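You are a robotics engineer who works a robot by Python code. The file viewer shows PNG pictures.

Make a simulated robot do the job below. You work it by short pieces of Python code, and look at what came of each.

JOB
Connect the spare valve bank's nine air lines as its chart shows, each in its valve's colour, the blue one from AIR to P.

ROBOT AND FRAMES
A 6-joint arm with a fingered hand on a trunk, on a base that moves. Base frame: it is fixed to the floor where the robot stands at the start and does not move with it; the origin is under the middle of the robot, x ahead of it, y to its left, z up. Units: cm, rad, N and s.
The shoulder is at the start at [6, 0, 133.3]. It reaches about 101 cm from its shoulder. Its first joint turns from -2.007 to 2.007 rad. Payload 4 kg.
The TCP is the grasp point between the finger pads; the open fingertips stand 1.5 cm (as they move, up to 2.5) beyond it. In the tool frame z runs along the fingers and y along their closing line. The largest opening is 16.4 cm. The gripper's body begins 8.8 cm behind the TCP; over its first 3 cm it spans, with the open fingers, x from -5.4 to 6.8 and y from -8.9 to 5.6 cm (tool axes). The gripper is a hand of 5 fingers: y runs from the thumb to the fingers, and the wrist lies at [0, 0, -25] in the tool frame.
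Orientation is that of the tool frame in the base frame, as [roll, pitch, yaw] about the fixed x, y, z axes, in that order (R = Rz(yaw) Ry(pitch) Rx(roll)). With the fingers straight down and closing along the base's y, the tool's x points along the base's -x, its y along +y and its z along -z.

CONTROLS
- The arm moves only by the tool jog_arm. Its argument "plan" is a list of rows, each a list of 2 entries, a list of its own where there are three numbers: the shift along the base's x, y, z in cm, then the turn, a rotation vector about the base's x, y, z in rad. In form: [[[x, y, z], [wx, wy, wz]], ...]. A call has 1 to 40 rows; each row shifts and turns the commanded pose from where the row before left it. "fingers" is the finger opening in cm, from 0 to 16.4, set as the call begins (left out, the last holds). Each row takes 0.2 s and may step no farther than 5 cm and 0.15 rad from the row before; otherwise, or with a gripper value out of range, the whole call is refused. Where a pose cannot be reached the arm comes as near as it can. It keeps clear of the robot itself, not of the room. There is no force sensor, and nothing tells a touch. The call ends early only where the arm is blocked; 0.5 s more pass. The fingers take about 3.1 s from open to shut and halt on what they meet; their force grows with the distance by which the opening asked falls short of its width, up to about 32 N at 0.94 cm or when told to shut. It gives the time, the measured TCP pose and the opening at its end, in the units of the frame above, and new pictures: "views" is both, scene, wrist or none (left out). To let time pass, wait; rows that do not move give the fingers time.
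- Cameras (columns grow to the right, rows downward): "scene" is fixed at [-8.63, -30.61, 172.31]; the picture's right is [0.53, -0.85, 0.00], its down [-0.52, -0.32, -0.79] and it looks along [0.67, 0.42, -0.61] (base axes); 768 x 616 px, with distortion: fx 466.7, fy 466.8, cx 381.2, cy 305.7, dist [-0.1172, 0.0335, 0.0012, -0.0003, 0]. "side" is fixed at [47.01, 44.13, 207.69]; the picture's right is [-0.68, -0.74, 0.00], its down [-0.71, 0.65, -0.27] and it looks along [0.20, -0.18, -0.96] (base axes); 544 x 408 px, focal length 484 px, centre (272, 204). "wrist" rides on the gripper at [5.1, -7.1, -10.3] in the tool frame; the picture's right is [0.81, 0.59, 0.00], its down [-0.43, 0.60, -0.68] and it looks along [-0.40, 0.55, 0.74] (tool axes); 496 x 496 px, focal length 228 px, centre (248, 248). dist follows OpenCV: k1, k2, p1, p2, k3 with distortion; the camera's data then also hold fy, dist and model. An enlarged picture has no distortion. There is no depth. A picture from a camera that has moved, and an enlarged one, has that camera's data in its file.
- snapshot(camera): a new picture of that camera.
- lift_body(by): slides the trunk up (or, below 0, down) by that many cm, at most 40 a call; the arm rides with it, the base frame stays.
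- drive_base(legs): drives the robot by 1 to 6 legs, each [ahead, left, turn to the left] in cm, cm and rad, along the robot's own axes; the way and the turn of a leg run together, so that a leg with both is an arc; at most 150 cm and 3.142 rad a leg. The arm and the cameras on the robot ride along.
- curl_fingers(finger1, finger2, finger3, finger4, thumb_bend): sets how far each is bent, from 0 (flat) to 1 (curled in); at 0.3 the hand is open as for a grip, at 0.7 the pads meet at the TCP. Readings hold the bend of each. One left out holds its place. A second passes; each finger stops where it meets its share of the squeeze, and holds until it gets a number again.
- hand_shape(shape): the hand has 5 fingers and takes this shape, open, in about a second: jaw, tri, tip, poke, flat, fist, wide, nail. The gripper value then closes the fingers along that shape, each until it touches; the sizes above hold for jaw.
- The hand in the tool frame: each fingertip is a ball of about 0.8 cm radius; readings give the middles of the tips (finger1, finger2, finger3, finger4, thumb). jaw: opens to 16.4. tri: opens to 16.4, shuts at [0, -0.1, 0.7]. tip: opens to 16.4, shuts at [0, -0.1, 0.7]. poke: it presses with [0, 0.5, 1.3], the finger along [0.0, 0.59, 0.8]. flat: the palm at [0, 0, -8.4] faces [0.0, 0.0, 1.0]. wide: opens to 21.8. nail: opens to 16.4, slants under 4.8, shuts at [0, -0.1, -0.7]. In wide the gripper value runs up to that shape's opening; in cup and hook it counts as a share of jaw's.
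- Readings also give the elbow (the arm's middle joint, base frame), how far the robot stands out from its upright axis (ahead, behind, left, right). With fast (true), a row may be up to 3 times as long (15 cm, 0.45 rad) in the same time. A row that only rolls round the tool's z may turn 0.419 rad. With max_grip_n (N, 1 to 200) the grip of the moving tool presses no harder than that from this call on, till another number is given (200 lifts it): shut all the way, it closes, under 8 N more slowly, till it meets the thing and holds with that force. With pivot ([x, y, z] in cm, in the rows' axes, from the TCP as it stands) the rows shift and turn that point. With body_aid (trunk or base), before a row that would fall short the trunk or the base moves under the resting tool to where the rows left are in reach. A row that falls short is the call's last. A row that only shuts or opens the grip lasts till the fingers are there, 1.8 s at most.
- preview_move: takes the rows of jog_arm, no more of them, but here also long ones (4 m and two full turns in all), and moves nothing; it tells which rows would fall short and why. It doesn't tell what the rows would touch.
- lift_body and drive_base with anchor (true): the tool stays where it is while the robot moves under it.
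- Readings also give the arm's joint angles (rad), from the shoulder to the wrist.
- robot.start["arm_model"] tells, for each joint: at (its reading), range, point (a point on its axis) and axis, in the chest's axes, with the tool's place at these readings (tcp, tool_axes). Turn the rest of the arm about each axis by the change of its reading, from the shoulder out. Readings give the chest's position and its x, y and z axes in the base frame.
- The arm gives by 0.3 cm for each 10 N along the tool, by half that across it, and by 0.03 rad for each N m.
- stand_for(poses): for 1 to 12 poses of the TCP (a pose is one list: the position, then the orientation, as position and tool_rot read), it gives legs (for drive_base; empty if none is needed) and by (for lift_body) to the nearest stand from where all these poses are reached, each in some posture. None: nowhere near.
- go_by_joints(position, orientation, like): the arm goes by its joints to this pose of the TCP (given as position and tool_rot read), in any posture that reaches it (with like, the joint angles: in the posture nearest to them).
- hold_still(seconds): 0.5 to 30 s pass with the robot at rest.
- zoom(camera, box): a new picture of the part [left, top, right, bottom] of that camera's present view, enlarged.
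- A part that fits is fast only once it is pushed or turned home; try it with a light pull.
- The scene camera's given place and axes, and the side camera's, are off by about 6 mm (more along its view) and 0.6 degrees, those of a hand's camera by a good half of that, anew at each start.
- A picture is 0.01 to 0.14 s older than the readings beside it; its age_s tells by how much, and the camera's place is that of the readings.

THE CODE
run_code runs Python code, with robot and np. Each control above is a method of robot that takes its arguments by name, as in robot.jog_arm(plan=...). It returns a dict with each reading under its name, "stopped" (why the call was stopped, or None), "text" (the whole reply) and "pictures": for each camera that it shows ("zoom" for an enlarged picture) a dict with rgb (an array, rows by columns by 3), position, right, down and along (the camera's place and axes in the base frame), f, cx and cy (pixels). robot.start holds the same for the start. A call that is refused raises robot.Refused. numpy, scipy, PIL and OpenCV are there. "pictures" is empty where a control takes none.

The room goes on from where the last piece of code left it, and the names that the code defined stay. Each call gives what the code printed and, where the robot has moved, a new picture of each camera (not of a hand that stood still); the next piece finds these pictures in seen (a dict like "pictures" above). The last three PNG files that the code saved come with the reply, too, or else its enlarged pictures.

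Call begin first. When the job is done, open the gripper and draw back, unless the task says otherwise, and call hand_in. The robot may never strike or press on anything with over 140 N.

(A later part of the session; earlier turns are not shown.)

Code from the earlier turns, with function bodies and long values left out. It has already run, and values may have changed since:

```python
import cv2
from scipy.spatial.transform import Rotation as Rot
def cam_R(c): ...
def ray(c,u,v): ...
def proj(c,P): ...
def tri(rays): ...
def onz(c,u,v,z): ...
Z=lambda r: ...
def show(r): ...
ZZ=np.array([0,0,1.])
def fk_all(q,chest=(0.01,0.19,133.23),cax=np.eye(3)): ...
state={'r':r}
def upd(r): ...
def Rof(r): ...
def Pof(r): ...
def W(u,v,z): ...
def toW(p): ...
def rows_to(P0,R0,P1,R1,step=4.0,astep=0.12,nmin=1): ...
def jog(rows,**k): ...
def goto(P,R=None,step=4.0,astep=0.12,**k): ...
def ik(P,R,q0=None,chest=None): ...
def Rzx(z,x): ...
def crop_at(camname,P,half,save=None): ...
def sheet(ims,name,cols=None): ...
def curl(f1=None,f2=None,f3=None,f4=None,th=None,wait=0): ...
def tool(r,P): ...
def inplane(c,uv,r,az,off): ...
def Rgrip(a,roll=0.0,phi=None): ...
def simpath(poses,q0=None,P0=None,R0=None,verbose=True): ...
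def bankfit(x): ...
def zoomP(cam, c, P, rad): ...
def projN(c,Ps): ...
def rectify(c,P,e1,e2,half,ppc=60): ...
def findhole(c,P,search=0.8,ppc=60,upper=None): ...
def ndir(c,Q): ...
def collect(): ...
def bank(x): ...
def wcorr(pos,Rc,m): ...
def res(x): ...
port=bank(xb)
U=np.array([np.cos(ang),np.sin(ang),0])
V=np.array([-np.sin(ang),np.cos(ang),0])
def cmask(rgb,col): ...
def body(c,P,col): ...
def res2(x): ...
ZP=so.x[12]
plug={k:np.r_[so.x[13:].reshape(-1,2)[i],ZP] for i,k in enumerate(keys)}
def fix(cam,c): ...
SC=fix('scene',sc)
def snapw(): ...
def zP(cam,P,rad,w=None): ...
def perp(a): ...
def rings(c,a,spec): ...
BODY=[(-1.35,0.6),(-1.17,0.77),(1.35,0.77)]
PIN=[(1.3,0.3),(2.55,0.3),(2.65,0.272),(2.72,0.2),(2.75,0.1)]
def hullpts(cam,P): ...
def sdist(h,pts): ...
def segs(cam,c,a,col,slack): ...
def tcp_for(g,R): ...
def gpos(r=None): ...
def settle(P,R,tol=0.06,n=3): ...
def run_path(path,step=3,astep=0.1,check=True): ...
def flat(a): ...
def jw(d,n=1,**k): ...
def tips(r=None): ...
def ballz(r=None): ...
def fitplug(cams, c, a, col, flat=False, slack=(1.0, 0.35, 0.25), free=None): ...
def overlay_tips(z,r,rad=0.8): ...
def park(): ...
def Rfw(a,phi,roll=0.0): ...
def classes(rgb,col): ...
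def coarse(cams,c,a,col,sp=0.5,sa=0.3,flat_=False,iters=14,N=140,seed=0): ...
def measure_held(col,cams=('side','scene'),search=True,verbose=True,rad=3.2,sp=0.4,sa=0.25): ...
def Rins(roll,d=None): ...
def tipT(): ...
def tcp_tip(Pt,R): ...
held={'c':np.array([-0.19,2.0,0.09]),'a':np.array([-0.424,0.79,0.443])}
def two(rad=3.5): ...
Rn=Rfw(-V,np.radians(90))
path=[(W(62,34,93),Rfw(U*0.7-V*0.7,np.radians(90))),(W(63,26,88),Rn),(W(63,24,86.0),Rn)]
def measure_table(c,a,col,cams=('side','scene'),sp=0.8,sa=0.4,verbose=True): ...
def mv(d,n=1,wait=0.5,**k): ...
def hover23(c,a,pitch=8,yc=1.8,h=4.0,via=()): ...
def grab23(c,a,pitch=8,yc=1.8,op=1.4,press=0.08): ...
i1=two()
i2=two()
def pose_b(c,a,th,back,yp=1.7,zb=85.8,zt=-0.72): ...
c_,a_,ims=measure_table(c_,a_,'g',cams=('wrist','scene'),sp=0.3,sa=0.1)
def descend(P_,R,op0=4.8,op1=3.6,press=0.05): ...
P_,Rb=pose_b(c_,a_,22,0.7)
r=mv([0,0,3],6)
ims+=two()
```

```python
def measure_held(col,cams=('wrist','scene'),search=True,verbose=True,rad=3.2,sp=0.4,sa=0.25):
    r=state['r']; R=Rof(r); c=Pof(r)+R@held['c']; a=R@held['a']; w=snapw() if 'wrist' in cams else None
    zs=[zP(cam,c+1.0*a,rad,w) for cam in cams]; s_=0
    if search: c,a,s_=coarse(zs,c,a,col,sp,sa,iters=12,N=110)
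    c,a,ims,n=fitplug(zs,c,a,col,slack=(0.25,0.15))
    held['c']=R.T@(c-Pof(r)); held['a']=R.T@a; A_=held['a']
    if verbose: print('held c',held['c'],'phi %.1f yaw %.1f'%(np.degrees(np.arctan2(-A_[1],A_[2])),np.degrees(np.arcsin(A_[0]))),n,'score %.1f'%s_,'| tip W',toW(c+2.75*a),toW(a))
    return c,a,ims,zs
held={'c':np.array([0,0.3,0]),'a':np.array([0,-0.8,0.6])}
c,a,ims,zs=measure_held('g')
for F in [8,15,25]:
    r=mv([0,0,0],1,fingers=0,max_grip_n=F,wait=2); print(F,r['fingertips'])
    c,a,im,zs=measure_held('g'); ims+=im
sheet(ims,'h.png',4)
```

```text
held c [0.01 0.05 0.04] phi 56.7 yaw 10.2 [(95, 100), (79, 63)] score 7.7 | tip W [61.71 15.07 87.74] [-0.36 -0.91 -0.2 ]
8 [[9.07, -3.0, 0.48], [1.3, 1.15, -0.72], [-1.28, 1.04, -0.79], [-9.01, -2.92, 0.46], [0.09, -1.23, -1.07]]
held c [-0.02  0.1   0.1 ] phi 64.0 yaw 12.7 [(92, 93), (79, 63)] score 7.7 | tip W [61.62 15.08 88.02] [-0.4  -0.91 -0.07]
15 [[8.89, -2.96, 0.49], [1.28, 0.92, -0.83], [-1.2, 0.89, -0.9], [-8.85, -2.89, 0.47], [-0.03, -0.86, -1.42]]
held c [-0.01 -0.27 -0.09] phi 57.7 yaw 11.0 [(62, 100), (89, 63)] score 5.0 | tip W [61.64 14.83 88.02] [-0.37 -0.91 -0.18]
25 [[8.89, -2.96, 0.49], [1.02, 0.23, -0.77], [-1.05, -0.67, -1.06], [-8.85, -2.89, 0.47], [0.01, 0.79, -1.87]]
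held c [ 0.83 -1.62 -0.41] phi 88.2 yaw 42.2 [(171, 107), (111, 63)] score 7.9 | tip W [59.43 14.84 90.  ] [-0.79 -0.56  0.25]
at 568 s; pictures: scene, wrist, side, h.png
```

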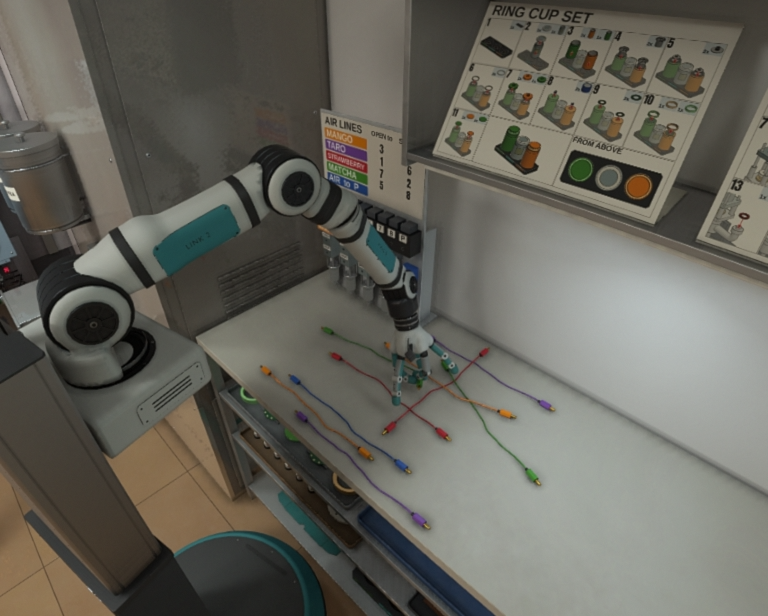

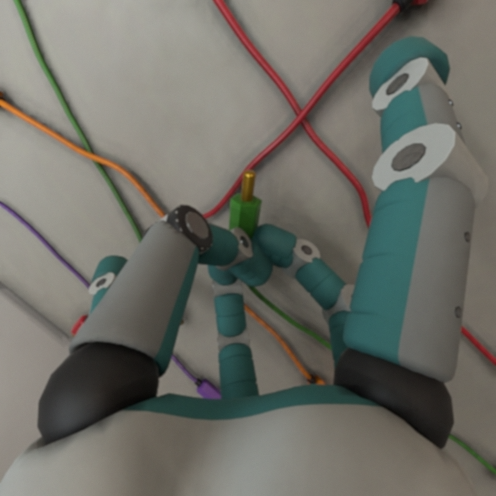

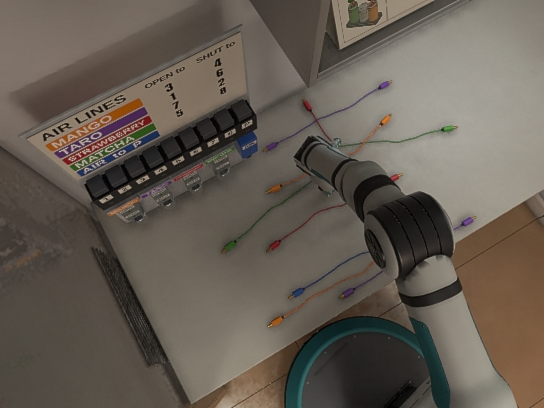

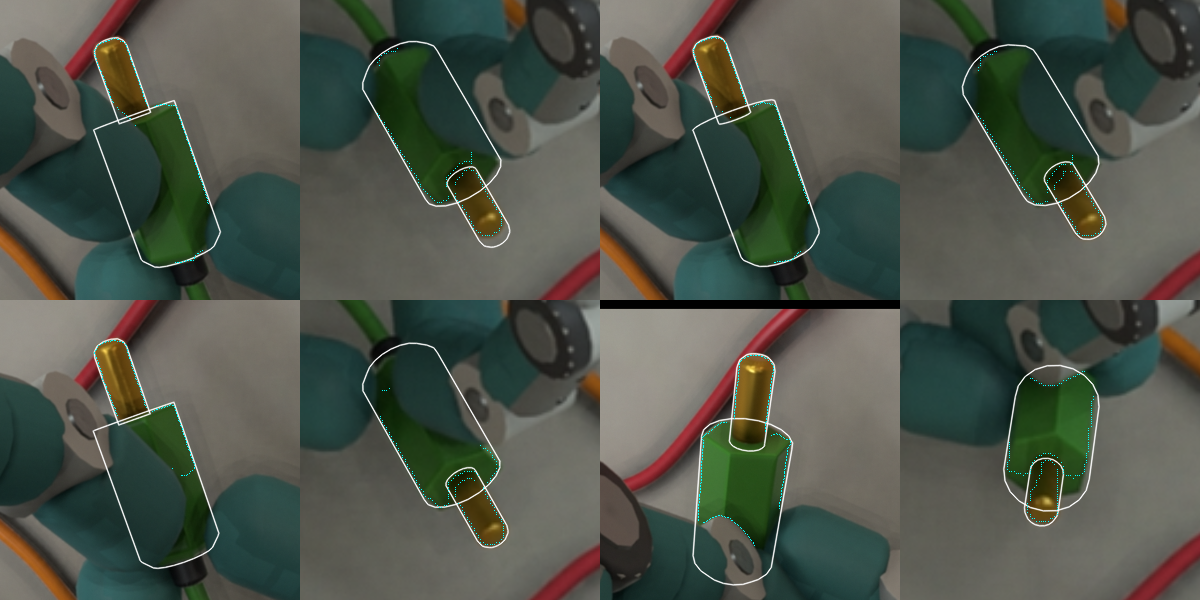

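```python
r=mv([0,0,-2.0],4); r=mv([0,0,0],1,fingers=6,max_grip_n=8); r=mv([0,0,7],4)
r=upd(robot.hand_shape(shape='jaw')); r=mv([0,0,0],1,fingers=4.8)
c_,a_,ims=measure_table(c,a,'g',cams=('wrist','scene'),sp=1.2,sa=0.5)
TH=48
P_,Rb=pose_b(c_,a_,TH,0.7,zb=85.9,zt=0.7)
r=run_path([(P_+8*ZZ,Rb),(P_+4*ZZ,Rb)]); r=upd(robot.hold_still(seconds=0.5)); show(r)
c_,a_,ims=measure_table(c_,a_,'g',cams=('wrist','scene'),sp=0.3,sa=0.1)
P_,Rb=pose_b(c_,a_,TH,0.7,zb=85.9,zt=0.7)
sheet(ims+two(6),'h.png',4)
```

```text
plug [63.17 17.55 85.67] [-0.53 -0.84  0.03] [(235, 139), (168, 51)] score 9.9
STOPPED stopped in row 8: the arm was blocked; the commanded pose is now the measured one
Traceback (most recent call last):
  File "code52", line 7, in <module>
    r=run_path([(P_+8*ZZ,Rb),(P_+4*ZZ,Rb)]); r=upd(robot.hold_still(seconds=0.5)); show(r)
  File "code21", line 22, in run_path
    if r['stopped']: raise RuntimeError('stopped '+str(r['stopped']))
                     ^^^^^^^^^^^^^^^^^^^^^^^^^^^^^^^^^^^^^^^^^^^^^^^^
RuntimeError: stopped stopped in row 8: the arm was blocked; the commanded pose is now the measured one
at 580 s; pictures: scene, wrist, side, 967_zoom.png, 968_zoom.png
```

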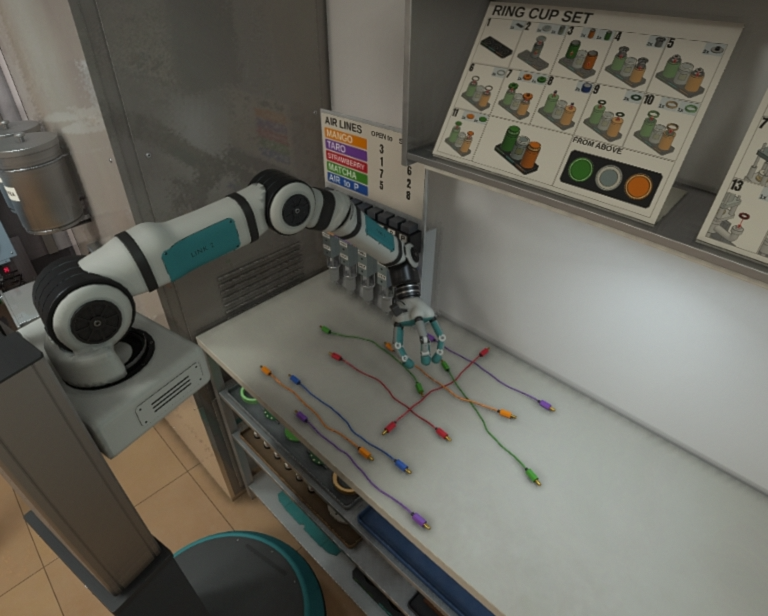

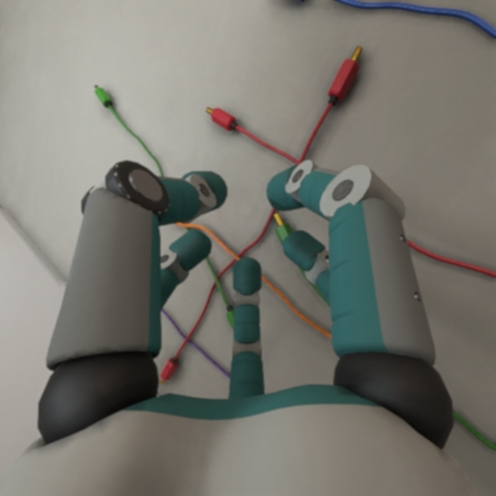

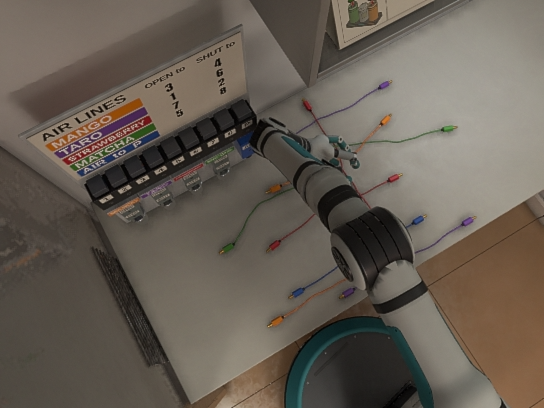

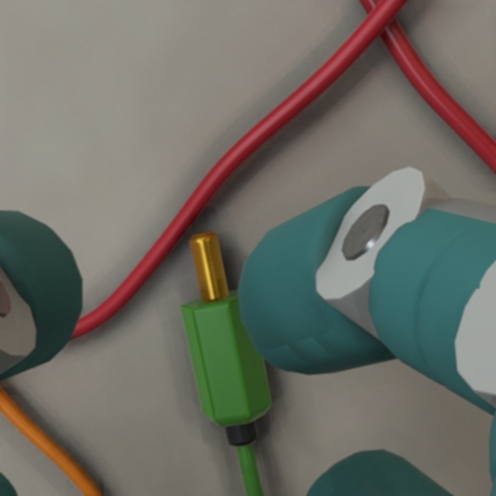

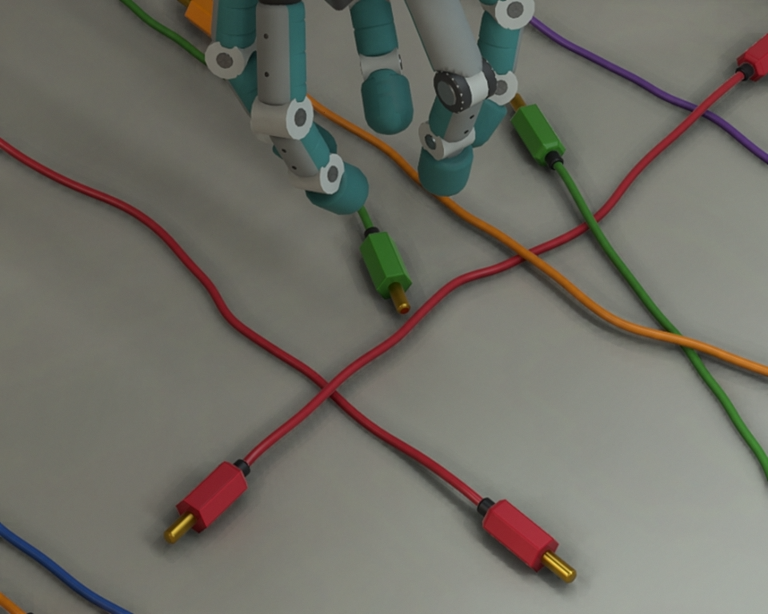

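```python
r=upd(robot.hold_still(seconds=0.5)); print(r['text'][:300]); print('wrist at',toW(Pof(r)-25*Rof(r)[:,2]))
r=mv(W(-9,0,2),6)
for k in ['1','5','P','MS','AIR']:
    z=zP('scene',port[k],2); Q,mx,im=findhole(z,port[k],0.8); print(k,toW(Q-port[k]),round(mx,2))
BOX={'bank':((76.25,33.8,85),(92,71,118)),'sol':((76.8,33.8,118),(92,71,121)),'chart':((80.5,32.5,85),(92,72,142)),
     'wall':((91,-100,0),(120,200,250)),'fridge':((27,78.3,0),(120,200,250)),'shelf':((66,-100,138),(120,29.5,200)),'table':((33,-100,0),(120,78,85))}
def boxd(p,b):
    d=np.maximum(np.array(b[0])-p,p-np.array(b[1])); return np.linalg.norm(np.maximum(d,0),axis=-1)+np.minimum(d.max(-1),0)
def spheres(q,P,R,chest=None):
    r=state['r']; _,_,pts,_=fk_all(q,np.array(r['chest position']) if chest is None else chest,r['chest axes'])
    S_=[]; wr=P-25*R[:,2]; el=pts[3]; f0=pts[4]
    S_+=[('wrist',wr,5.8),('elbow',el,9)]
    S_+=[('forearm',wr+(f0-wr)*t,4.8+1.6*t) for t in (0.15,0.3,0.5,0.7,0.85,1.0)]
    S_+=[('cuff',P+R@np.array([0,0,z]),4.2) for z in (-20,-16)]
    S_+=[('palm',P+R@np.array([4*np.cos(a),4*np.sin(a),-10.8]),2.3) for a in np.radians([-90,-18,54,126,198])]
    S_+=[('camera',P+R@np.array([5.6,-7.8,-11.3]),2.0)]
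    return S_
def clearance(q,P,R,extra=()):
    S_=spheres(q,P,R)+list(extra); C_=np.array([toW(s_[1]) for s_ in S_]); rad=np.array([s_[2] for s_ in S_]); best=(99,'','')
    for n,b in BOX.items():
        d=boxd(C_,b)-rad; i=int(np.argmin(d))
        if d[i]<best[0]: best=(float(d[i]),S_[i][0],n)
    return best
def simpath(poses,q0=None,P0=None,R0=None,verbose=True):
    r=state['r']; q=np.array(r['joint angles'] if q0 is None else q0,float); P=Pof(r) if P0 is None else P0; R=Rof(r) if R0 is None else R0
    worst=0;mj=0;mn6=9;cl=(99,'','')
    for P1,R1 in poses:
        for dp,rv in rows_to(P,R,P1,R1,2.5,0.08):
            P=P+dp;R=Rot.from_rotvec(rv).as_matrix()@R
            qn,e=ik(P,R,q); worst=max(worst,e); mj=max(mj,np.abs(qn-q).max()); q=qn; mn6=min(mn6,abs(q[5]))
            ex=[('tip%d'%i,P+R@np.array(t),0.3) for i,t in enumerate(r['fingertips'])]
            cl=min(cl,clearance(q,P,R,ex))
        if verbose: print('  q',q,'worst %.2f maxstep %.2f min|q6| %.2f'%(worst,mj,mn6),'clear %.1f %s-%s'%cl)
    state['cl']=cl
    return q,worst,mj
def run_path(path,step=3,astep=0.1,check=True,margin=0.3,**k):
    if check:
        q_,e_,mj=simpath(path,verbose=False)
        if e_>0.05 or mj>0.45 or state['cl'][0]<margin:
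            simpath(path); raise RuntimeError('path not ok')
    r=state['r']; P,R=Pof(r),Rof(r); rows=[]
    for P1,R1 in path: rows+=rows_to(P,R,P1,R1,step,astep); P,R=P1,R1
    r=jog(rows,**k)
    if r['stopped']: raise RuntimeError('stopped '+str(r['stopped']))
    return r
simpath([(P_+8*ZZ,Rb),(P_,Rb)])
for n,(p,q) in {'man_top':((420,236),(252,117)),}.items(): pass
sheet([zP('scene',W(78,38,118),10)],'h.png')
```

```text
t: 580.1
position: [65.29, 3.73, 95.49]
tool_rot: [-2.335, -0.002, 2.379]
gripper_width: 4.88
shape: jaw
bend: [0.58, 0.58, 0.58, 0.59, 0.58]
fingertips: [[2.97, -1.0, 0.61], [1.89, 2.57, 0.57], [-1.8, 2.69, 0.71], [-3.02, -1.03, 0.6], [0.0, -3.22, 0.6]]
joint angles: [0.244, 1.337, 0.0, 0.993, -0.6
wrist at [ 72.42  32.96 112.79]
1 [ 0.   -0.31 -0.03] 0.14
5 [-0.   -0.52  0.85] 0.16
P [0.   0.   0.01] 0.89
MS [-0.   -0.02 -0.  ] 0.94
AIR [ 0.   -0.01  0.  ] 0.94
  q [ 0.24  1.36  0.    0.95 -0.71  1.4  -0.7 ] worst 0.00 maxstep 0.16 min|q6| 1.22 clear -2.7 wrist-bank
  q [ 0.24  1.59  0.    0.72 -0.71  1.4  -0.7 ] worst 0.00 maxstep 0.16 min|q6| 1.22 clear -2.7 wrist-bank
at 582 s; pictures: scene, wrist, side, h.png
```

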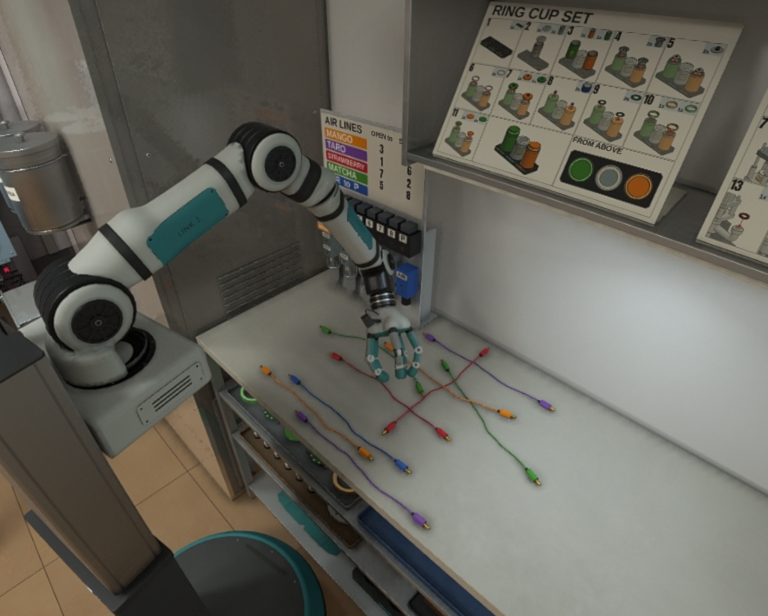

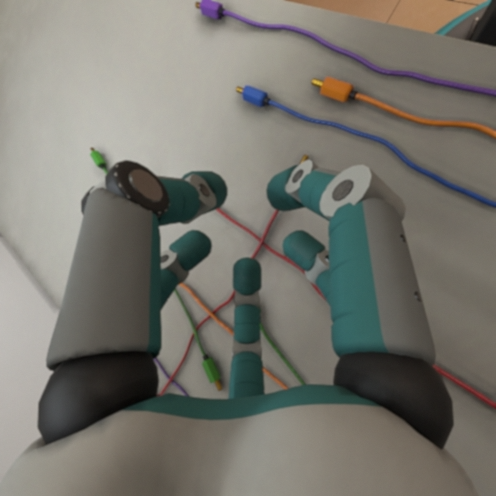

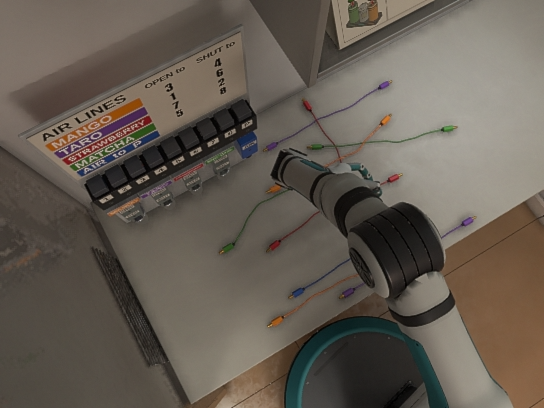

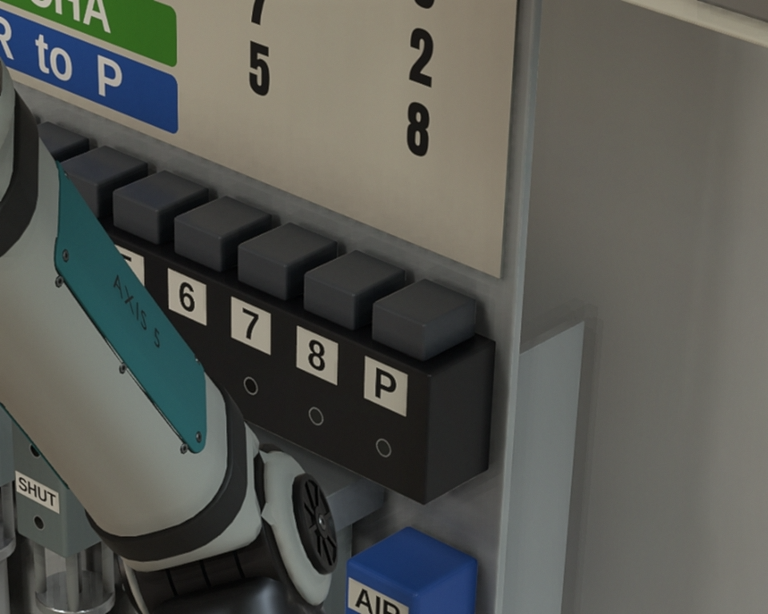

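```python
def spheres(q,P,R,chest=None):
    r=state['r']; _,_,pts,_=fk_all(q,np.array(r['chest position']) if chest is None else chest,r['chest axes'])
    S_=[]; wr=P-25*R[:,2]; el=pts[3]; f0=pts[4]
    S_+=[('wrist',wr,5.0),('elbow',el,9)]
    S_+=[('forearm',wr+(f0-wr)*t,4.4+1.8*t) for t in (0.15,0.3,0.5,0.7,0.85,1.0)]
    S_+=[('cuff',P+R@np.array([0,0,z]),4.0) for z in (-20,-16)]
    S_+=[('palm',P+R@np.array([4*np.cos(a),4*np.sin(a),-10.8]),2.2) for a in np.radians([-90,-18,54,126,198])]
    S_+=[('camera',P+R@np.array([5.6,-7.8,-11.3]),1.9)]
    return S_
c_,a_,ims=measure_table(plug[('b',1)],-V,'b',cams=('side','scene'),sp=0.4,sa=0.15)
P_,Rb=pose_b(c_,a_,TH,0.7,zb=85.9,zt=0.7)
r=run_path([(P_+8*ZZ,Rb),(P_+4*ZZ,Rb)]); r=upd(robot.hold_still(seconds=0.5)); show(r)
c_,a_,ims=measure_table(c_,a_,'b',cams=('wrist','scene'),sp=0.3,sa=0.1)
P_,Rb=pose_b(c_,a_,TH,0.7,zb=85.9,zt=0.7)
def descend(P_,R,op0=4.8,op1=3.6,press=0.05,slope=0.7):
    # the tips rise in the world as they close, so come down in step with the closing
    r=goto(P_+2.5*ZZ,R,step=1.5,fingers=op0); r=settle(P_+2.5*ZZ,R,n=1)
    y=lambda op:0.809*(op/2+0.8)
    h0=max(0,(y(op0)-1.7)*slope); h1=max(0,(y(op1)-1.7)*slope)
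    e=Pof(r)-P_; r=mv([-e[0],-e[1],h0+0.35-e[2]],3); e=Pof(r)-P_
    r=mv([-e[0]*.7,-e[1]*.7,h1+0.3-e[2]],2,fingers=op1); e=Pof(r)-P_
    r=mv([0,0,h1-e[2]-press],2); print('down',toW(Pof(r)-P_),ballz()); return r
r=descend(P_,Rb,slope=np.sin(np.radians(TH))); ims=two()
r=mv([0,0,-0.4],2,fingers=2.0,max_grip_n=8); print(ballz(),r['fingertips']); ims+=two()
r=mv([0,0,-0.2],1,fingers=0.0); print(ballz(),r['fingertips']); ims+=two()
r=mv([0,0,3],6); print(r['fingertips']); ims+=two()
sheet(ims,'h.png',4)
```

```text
plug [43.1   5.48 85.72] [ 0.02 -1.   -0.01] [(0, 0), (178, 71)] score 3.6
t 584.9 pos [43.25, -3.72, 91.78] rot [-2.307, 0.0, 2.94] w 4.88 stop None
  bend [0.58, 0.58, 0.58, 0.58, 0.58] tips [[2.97, -1.0, 0.61], [1.89, 2.57, 0.57], [-1.8, 2.69, 0.71], [-3.02, -1.03, 0.6], [0.0, -3.22, 0.6]]
  q [0.504, 1.014, 0.0, 2.049, -1.81, 0.813, -0.099]
plug [43.19  5.48 85.67] [ 0.01 -1.   -0.  ] [(230, 116), (116, 72)] score 9.2
down [ 0.03 -0.05  0.3 ] [3.09 1.03 0.97 3.08 4.3 ]
[2.44 0.97 1.05 2.55 3.32] [[1.68, -0.54, 0.67], [1.29, 1.39, 0.72], [-1.21, 1.31, 0.68], [-1.68, -0.61, 0.57], [0.09, -1.76, 0.71]]
[2.01 1.21 1.14 2.13 2.62] [[0.95, -0.55, 1.22], [1.12, 0.62, 1.11], [-1.12, 0.62, 1.21], [-0.95, -0.5, 0.98], [-0.06, -1.06, 0.87]]
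[[0.72, -0.15, 1.06], [1.22, 0.93, 1.3], [-0.84, 0.47, 1.11], [-1.02, -0.5, 0.84], [0.04, -0.7, 0.78]]
at 597 s; pictures: scene, wrist, side, h.png
```

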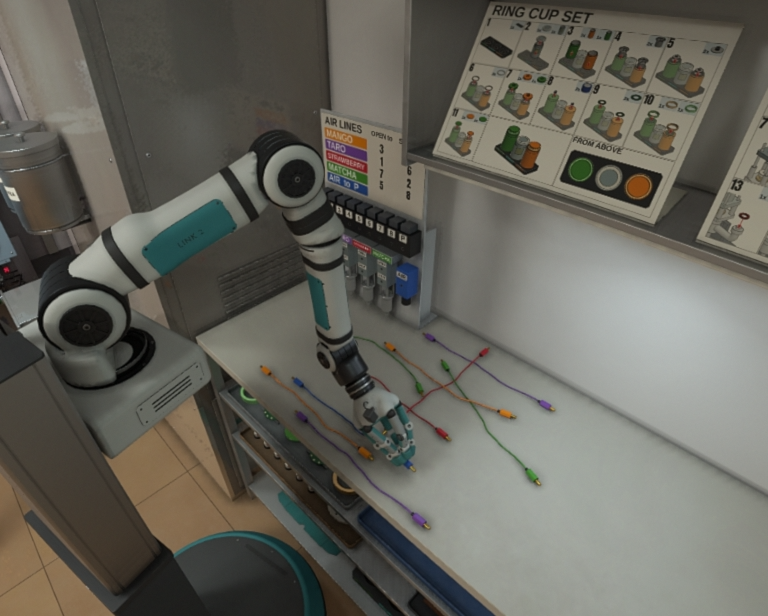

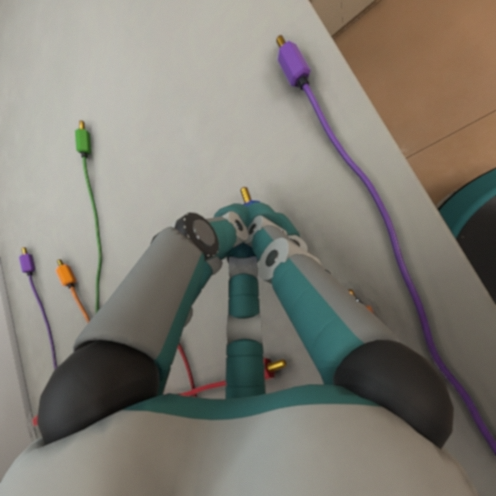

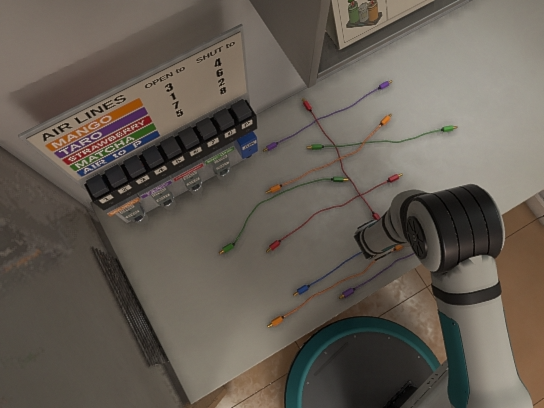

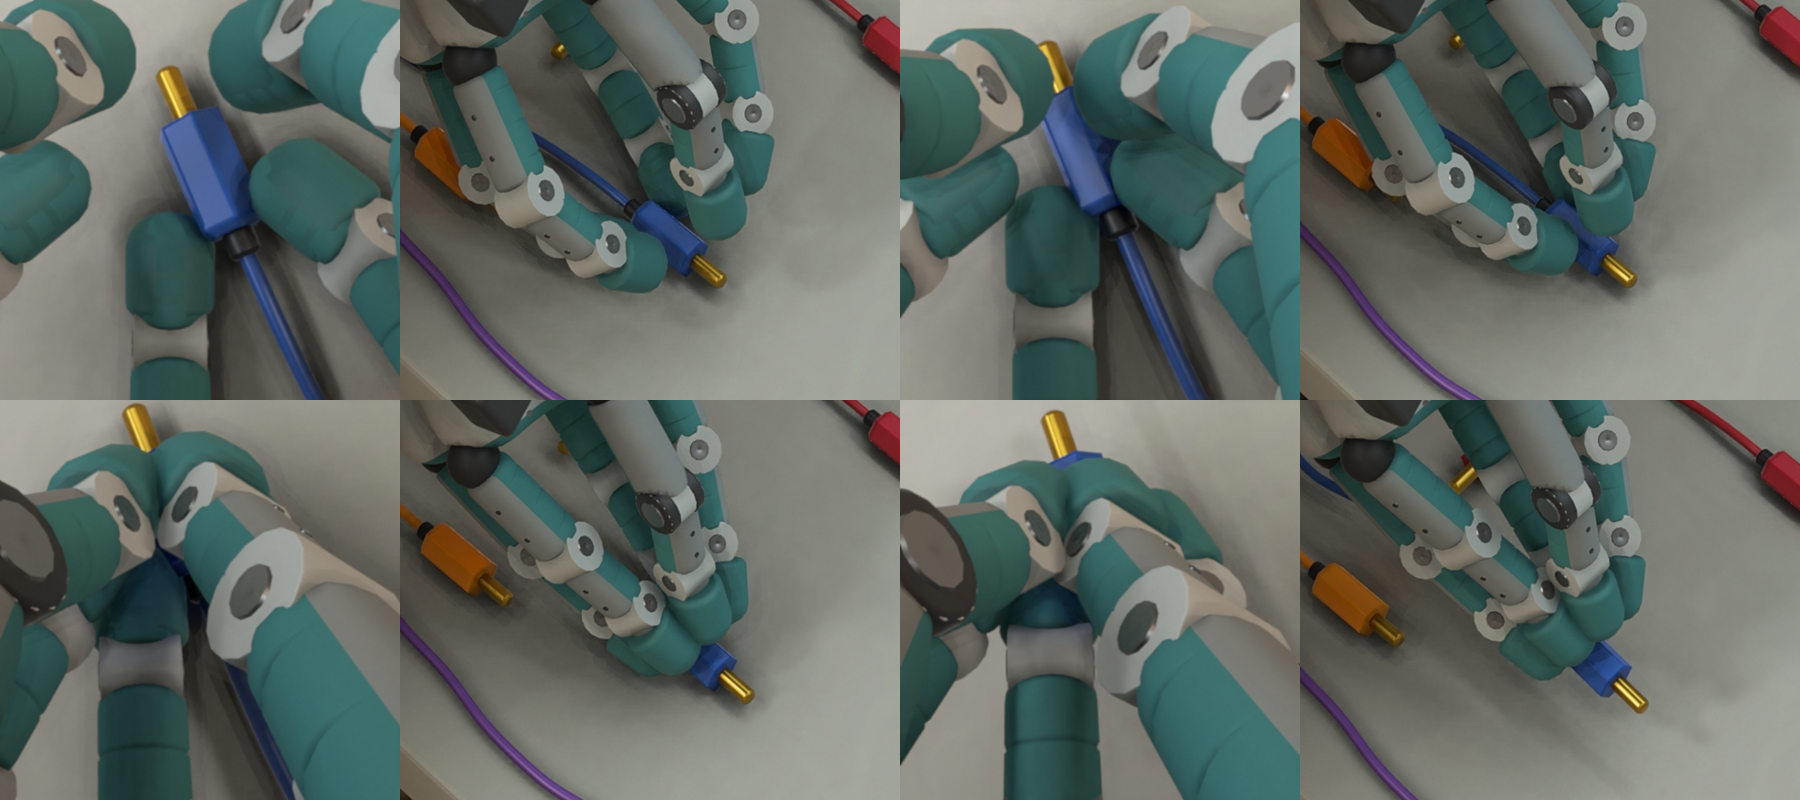

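```python
held={'c':np.array([0,-0.2,2.3]),'a':np.array([0,-0.67,0.74])}
c,a,ims,zs=measure_held('b',sp=0.6)
r=mv([0,0,4],4,wait=5); print(r['fingertips'])
c,a,im,zs=measure_held('b'); ims+=im
sheet(ims,'h.png',4)
```

```text
held c [0.16 0.43 2.16] phi 30.0 yaw -0.2 [(0, 84), (92, 73)] score 4.4 | tip W [43.05  1.48 87.76] [ 0.01 -0.98 -0.2 ]
[[0.72, -0.15, 1.06], [1.22, 0.93, 1.3], [-0.84, 0.47, 1.11], [-1.02, -0.5, 0.84], [0.04, -0.7, 0.78]]
held c [0.11 0.6  2.27] phi 31.8 yaw 0.4 [(0, 86), (98, 73)] score 4.3 | tip W [43.17  1.6  91.63] [-0.   -0.99 -0.17]
at 608 s; pictures: scene, wrist, side, h.png
```

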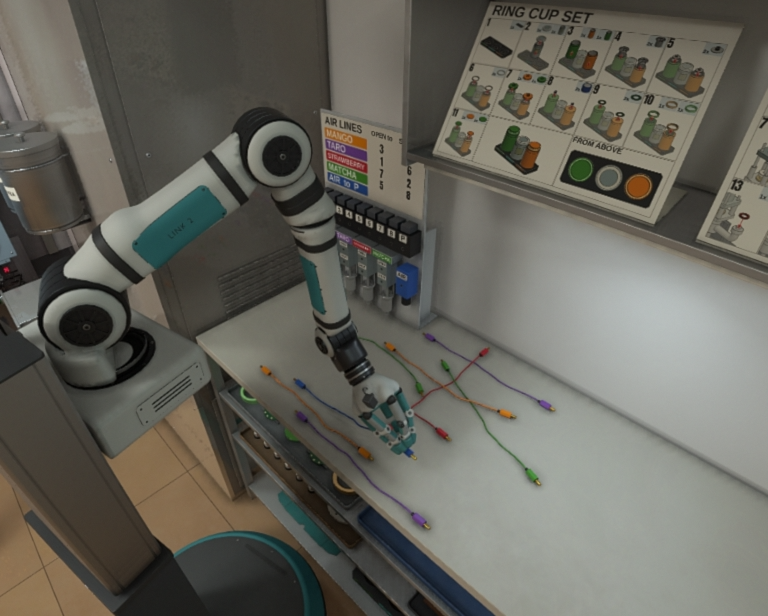

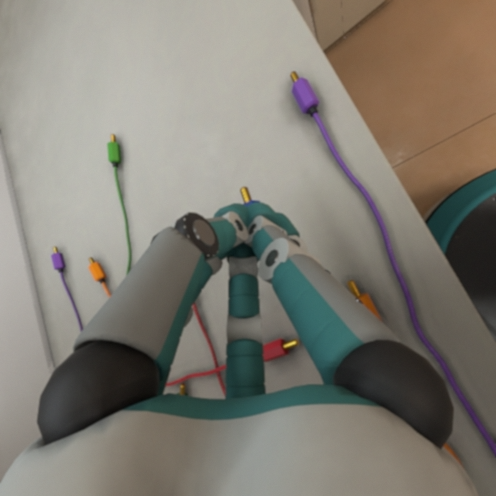

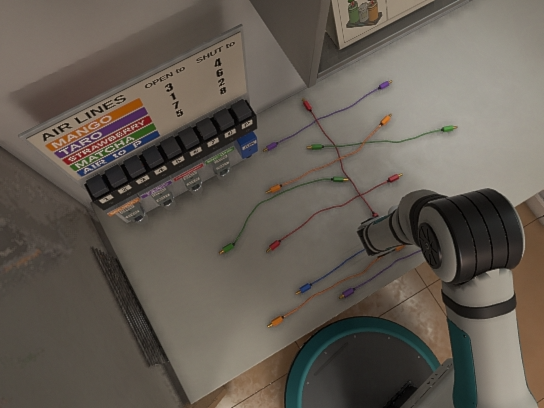

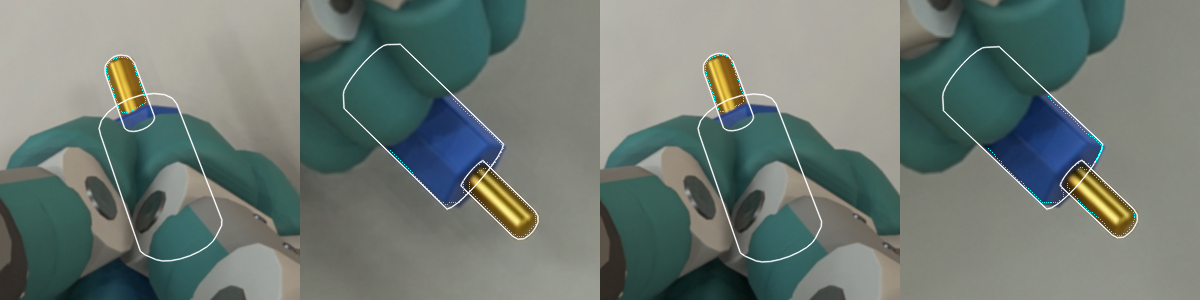

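```python
def Rins(roll,d=None):
    d=U if d is None else np.array(d,float)/np.linalg.norm(d)
    at=held['a']/np.linalg.norm(held['a']); ut=np.array([0,-1.0,-0.6]); ut=ut-at*(ut@at); ut/=np.linalg.norm(ut)
    up=ZZ-d*(ZZ@d); up/=np.linalg.norm(up); up=Rot.from_rotvec(-d*roll).as_matrix()@up
    return np.array([d,up,np.cross(d,up)]).T@np.array([at,ut,np.cross(at,ut)])
for k in ['AIR','P','GS','SS','TS','MS','1']:
    for dz in [0,-20]:
        print(k,dz,[ik(tcp_tip(port[k],Rins(ro)),Rins(ro),q0=[0,0.8,0,1.2,-1.5,0.5,-1.5],chest=np.array(r['chest position'])+[0,0,dz])[0][4:] for ro in [0,0.3,0.6]])
```

```text
AIR 0 [array([-2.86,  0.68, -0.17]), array([-2.77,  0.75, -0.48]), array([-2.5 ,  0.87, -0.88])]
AIR -20 [array([-2.86,  0.31, -0.24]), array([-2.48,  0.42, -0.82]), array([-2.22,  0.62, -1.25])]
P 0 [array([-2.86,  0.48, -0.21]), array([-2.66,  0.57, -0.61]), array([-2.38,  0.73, -1.04])]
P -20 [array([-2.86,  0.05, -0.27]), array([-1.84,  0.26, -1.49]), array([-1.84,  0.5 , -1.69])]
GS 0 [array([-2.86,  0.72, -0.11]), array([-2.57,  0.77, -0.55]), array([-2.31,  0.89, -0.94])]
GS -20 [array([-2.73,  0.38, -0.29]), array([-2.26,  0.51, -0.93]), array([-2.05,  0.7 , -1.3 ])]
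SS 0 [array([-2.69,  0.7 , -0.18]), array([-2.35,  0.75, -0.66]), array([-2.11,  0.88, -1.05])]
SS -20 [array([-2.37,  0.42, -0.55]), array([-2.  ,  0.57, -1.09]), array([-1.85,  0.76, -1.42])]
TS 0 [array([-2.46,  0.67, -0.3 ]), array([-2.12,  0.75, -0.8 ]), array([-1.91,  0.89, -1.19])]
TS -20 [array([-2.06,  0.46, -0.76]), array([-1.78,  0.63, -1.23]), array([-1.68,  0.83, -1.54])]
MS 0 [array([-2.21,  0.65, -0.47]), array([-1.89,  0.75, -0.97]), array([-1.71,  0.91, -1.36])]
MS -20 [array([-1.8 ,  0.52, -0.96]), array([-1.59,  0.71, -1.37]), array([-1.53,  0.9 , -1.66])]
1 0 [array([-1.94,  0.56, -0.78]), array([-1.68,  0.72, -1.24]), array([-1.58,  0.91, -1.56])]
1 -20 [array([-1.31,  0.54, -1.51]), array([-1.29,  0.76, -1.77]), array([-1.33,  0.95, -1.98])]
at 608 s; pictures: none, as the robot has not moved
```

```python
r=mv([0,0,6],3)
r=upd(robot.lift_body(by=-12,anchor=True)); show(r); print(r['chest position'])
R1=Rins(0.5); Rm=Rins(0.2,U*0.6-V*0.8)
path=[(tcp_tip(W(56,20,104),Rm),Rm),(tcp_tip(port['AIR']-8*U+1*ZZ,R1),R1),(tcp_tip(port['AIR']-2*U,R1),R1)]
simpath(path)
r=run_path(path,step=2,astep=0.07); r=settle(*path[-1],n=1); show(r)
c,a,ims,zs=measure_held('b',cams=('wrist','scene','side'),sp=0.25,sa=0.12)
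sheet(ims+zs,'h.png',3)
```

```text
t 614.8 pos [43.38, -3.82, 100.21] rot [-2.298, -0.001, 2.934] w 0.0 stop None
  bend [0.66, 0.63, 0.65, 0.67, 0.7] tips [[0.72, -0.15, 1.06], [1.22, 0.93, 1.3], [-0.84, 0.47, 1.11], [-1.02, -0.5, 0.84], [0.04, -0.7, 0.78]]
  q [0.497, 0.442, 0.0, 2.258, -1.447, 0.805, -0.602]
[6.87, 33.35, 121.51]
  q [ 0.02  0.37  0.    2.3  -1.6   0.94 -0.79] worst 0.00 maxstep 0.06 min|q6| 0.83 clear 14.0 tip1-table
  q [-0.    0.46  0.    2.29 -2.48  0.76 -0.84] worst 0.00 maxstep 0.08 min|q6| 0.76 clear 11.0 tip4-bank
  q [ 0.03  0.57  0.    2.11 -2.47  0.7  -0.89] worst 0.00 maxstep 0.08 min|q6| 0.70 clear 5.0 tip4-bank
t 625.7 pos [76.3, 21.32, 102.99] rot [-2.131, -0.503, -1.782] w 0.0 stop None
  bend [0.66, 0.63, 0.65, 0.67, 0.7] tips [[0.72, -0.15, 1.06], [1.22, 0.93, 1.3], [-0.69, 0.52, 1.09], [-1.02, -0.5, 0.84], [0.04, -0.7, 0.78]]
  q [0.031, 0.578, 0.0, 2.098, -2.464, 0.693, -0.897]
held c [0.08 0.89 2.58] phi 42.5 yaw 5.4 [(0, 90), (36, 40), (33, 65)] score 3.5 | tip W [ 74.41  36.04 101.72] [0.98 0.01 0.2 ]
at 626 s; pictures: scene, wrist, side, h.png
```

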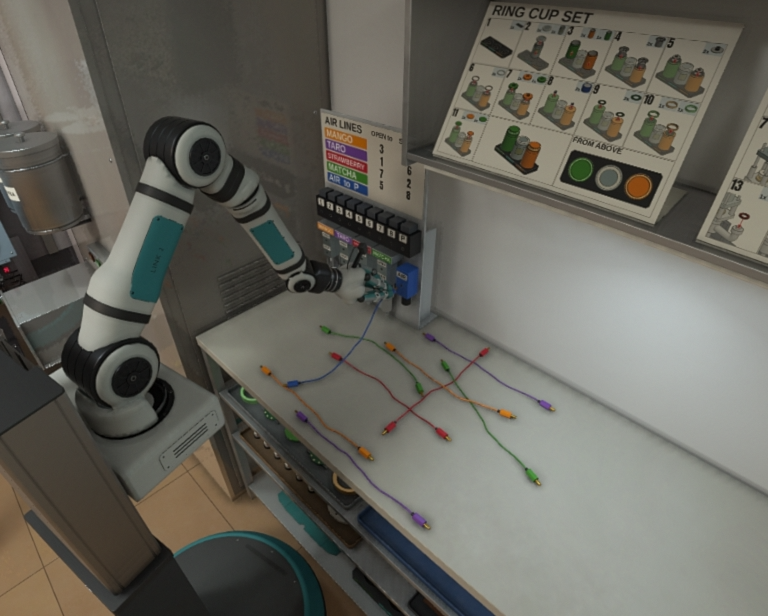

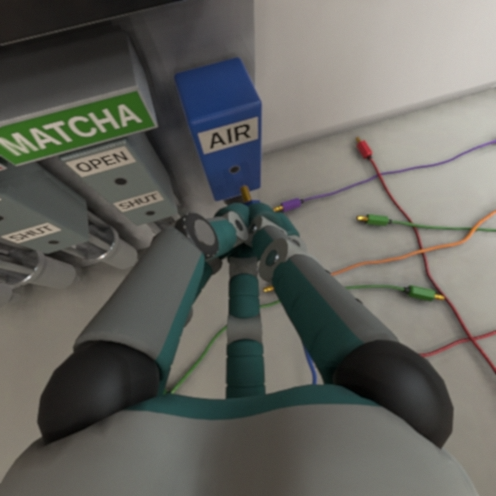

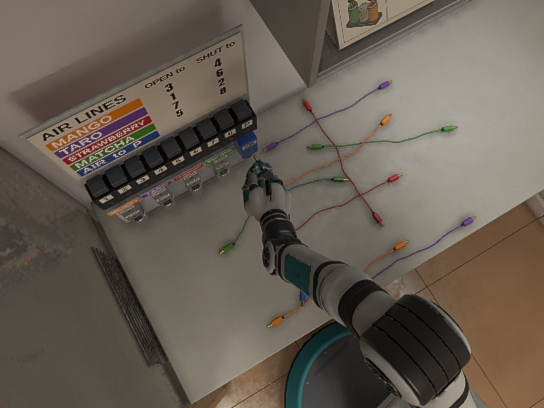

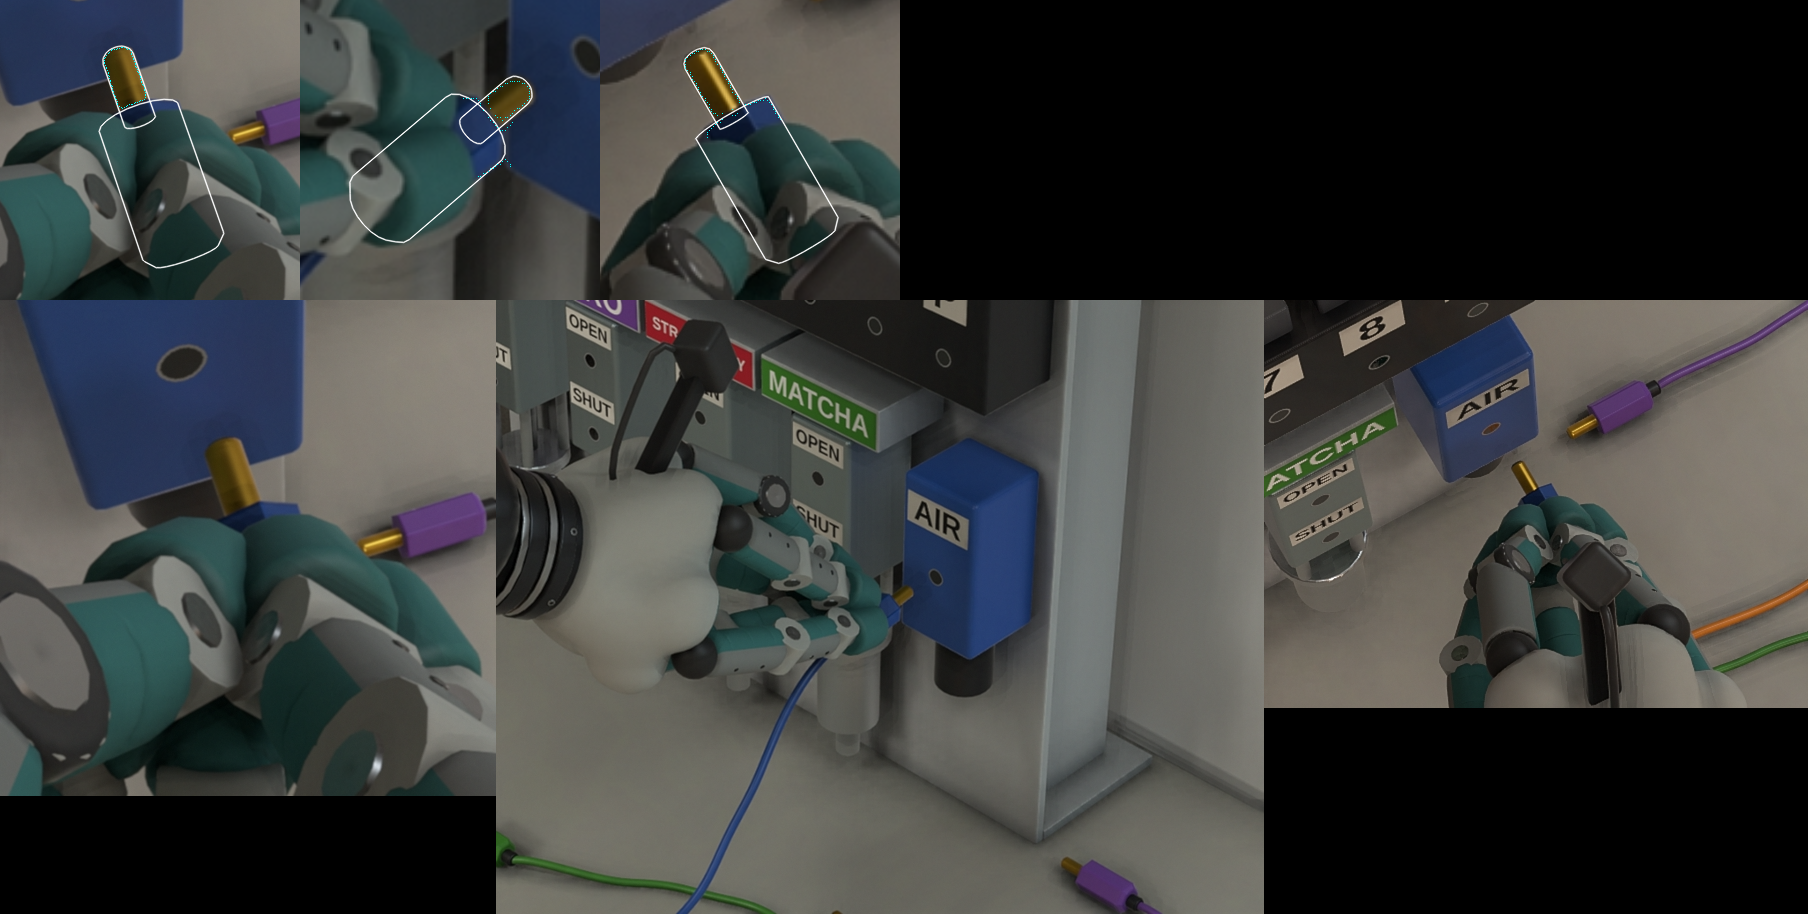

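```python
def segs(cam,c,a,col,slack):
    rgb=cam['rgb']; ppc=cam['f']/((c-cam['position'])@cam['along']); H,Wd=rgb.shape[:2]
    h=cv2.cvtColor(cv2.GaussianBlur(rgb,(0,0),0.8),cv2.COLOR_RGB2HSV_FULL).astype(float); Hh=h[...,0]*360/256;S=h[...,1]/255;Vv=h[...,2]/255
    teal=((Hh>150)&(Hh<198)&(S>0.3)).astype(np.uint8)
    mb=cmask(rgb,col)&(1-teal); mp=((Hh>(36 if col=='o' else 26))&(Hh<66)&(S>0.38)&(Vv>0.06)).astype(np.uint8)
    out=[]
    K=lambda d:cv2.getStructuringElement(cv2.MORPH_ELLIPSE,(max(3,int(d*ppc)|1),)*2)
    def roi(spec):
        m=np.zeros((H,Wd),np.uint8); cv2.fillConvexPoly(m,np.round(hullpts(cam,rings(c,a,spec))).astype(np.int32),1); return m
    rb,rp=roi(BODY),roi(PIN)
    mb=cv2.morphologyEx(cv2.morphologyEx(mb,cv2.MORPH_CLOSE,K(0.1)),cv2.MORPH_OPEN,K(0.12))&cv2.dilate(rb,K(2*slack))
    mp=cv2.morphologyEx(cv2.morphologyEx(mp,cv2.MORPH_CLOSE,K(0.25)),cv2.MORPH_OPEN,K(0.2))&cv2.dilate(rp,K(2*slack))
    mb2=cv2.morphologyEx(mb,cv2.MORPH_OPEN,K(0.4)); mb=mb&cv2.dilate(mb2,K(0.4))
    behind=(a@(c-cam['position']))>0
    for m,ex,rr in [(mb,teal|mp,rb),(mp,teal|(rb if behind else 0*rb),rp)]:
        n,lab,st,ce=cv2.connectedComponentsWithStats(m)
        if n<2: out.append(np.zeros((0,2))); continue
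        ov=[st[i,4]*0.1+(rr[lab==i]).sum() for i in range(1,n)]; m=(lab==1+int(np.argmax(ov))).astype(np.uint8)
        cs=max(cv2.findContours(m,cv2.RETR_EXTERNAL,cv2.CHAIN_APPROX_NONE)[0],key=len)[:,0]
        if rr is rp and not behind:
            mm=np.zeros((H,Wd),np.uint8); cv2.fillConvexPoly(mm,np.round(hullpts(cam,rings(c,a,[(1.3,0.3),(1.45,0.3)]))).astype(np.int32),1); ex=ex|mm
        bad=cv2.dilate(ex,K(0.2))|(1-cv2.erode(cv2.dilate(rr,K(2*slack)),K(0.1))); bad[:2]=1;bad[-2:]=1;bad[:,:2]=1;bad[:,-2:]=1
        cs=cs[bad[cs[:,1],cs[:,0]]==0]; out.append(cs[::max(1,int(ppc/25))]+0.5)
    return out,ppc
def hole_shift(z,k,search=0.4,thr=0.72):
    Q,mx,im=findhole(z,port[k],search)
    if mx<thr: return None
    o=z['position']; d=(Q-o)/np.linalg.norm(Q-o); e=port[k]-o; return e-d*(e@d)
def look(k,col,cams=('wrist','scene','side'),search=True,sp=0.2,sa=0.1,verbose=True):
    r=state['r']; R=Rof(r); c=Pof(r)+R@held['c']; a=R@held['a']; w=snapw(); zs=[]; tag=''
    for cam in cams:
        z=zP(cam,0.5*(c+1.5*a+port[k]),3.2,w); sh=hole_shift(z,k)
        if sh is None and cam=='wrist':
            for k2 in sorted(port,key=lambda j:np.linalg.norm(port[j]-port[k]))[1:4]:
                p=proj(w,port[k2])
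                if 15<p[0]<480 and 15<p[1]<330:
                    sh=hole_shift(zP('wrist',port[k2],1.5,w),k2)
                    if sh is not None: break
        if sh is not None: z['position']=z['position']+sh; tag+=cam[:2]+'%.2f '%np.linalg.norm(sh)
        zs.append(z)
    s_=0
    if search: c,a,s_=coarse(zs,c,a,col,sp,sa,iters=8,N=80)
    c,a,ims,n=fitplug(zs,c,a,col,slack=(0.25,0.15))
    held['c']=R.T@(c-Pof(r)); held['a']=R.T@a; e=toW(c+2.75*a-port[k])
    if verbose: print('tip-hole',e,'dir deg v %.1f z %.1f'%tuple(np.degrees(np.arcsin(toW(a)[1:]))),n,'sc %.1f'%s_,tag,'offs %.2f'%np.abs(state['offs']).max(),'| c_t',held['c'])
    return e,a,ims,zs
def correct(e,a,gap,rot=True):
    r=state['r']; R=Rof(r); P=Pof(r); tip=P+R@tipT()
    ax=np.cross(a,U); dR=Rot.from_rotvec(ax/np.linalg.norm(ax)*np.arcsin(np.linalg.norm(ax))).as_matrix() if rot else np.eye(3)
    R1=dR@R; P1=tip+W(-gap-e[0],-e[1],-e[2])-R1@tipT()
    r=run_path([(P1,R1)],step=0.5,astep=0.04,margin=-1); return upd(robot.hold_still(seconds=0.5))
e,a,ims,zs=look('AIR','b'); out=list(ims)
r=correct(e,a,1.0); e,a,ims,zs=look('AIR','b'); out+=ims
r=correct(e,a,0.8,rot=False); e,a,ims,zs=look('AIR','b',search=False); out+=ims
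sheet(out,'h.png',6)
```

```text
tip-hole [-1.85 -0.09  0.31] dir deg v 0.3 z 12.0 [(0, 80), (32, 38), (30, 68)] sc 3.6 wr0.04 sc0.01 si0.01  offs 0.01 | c_t [0.08 0.89 2.58]
tip-hole [-0.43 -0.   -0.08] dir deg v -0.5 z 7.9 [(0, 50), (40, 15), (0, 0)] sc -1.0 wr0.11 sc0.01 si0.01  offs 0.01 | c_t [-0.08  0.62  3.21]
tip-hole [-1.35 -0.03  0.04] dir deg v 0.3 z -0.9 [(0, 77), (26, 29), (0, 0)] sc 0.0 wr0.07 sc0.01 si0.01  offs 0.01 | c_t [0.08 0.75 2.57]
at 637 s; pictures: scene, wrist, side, h.png
```

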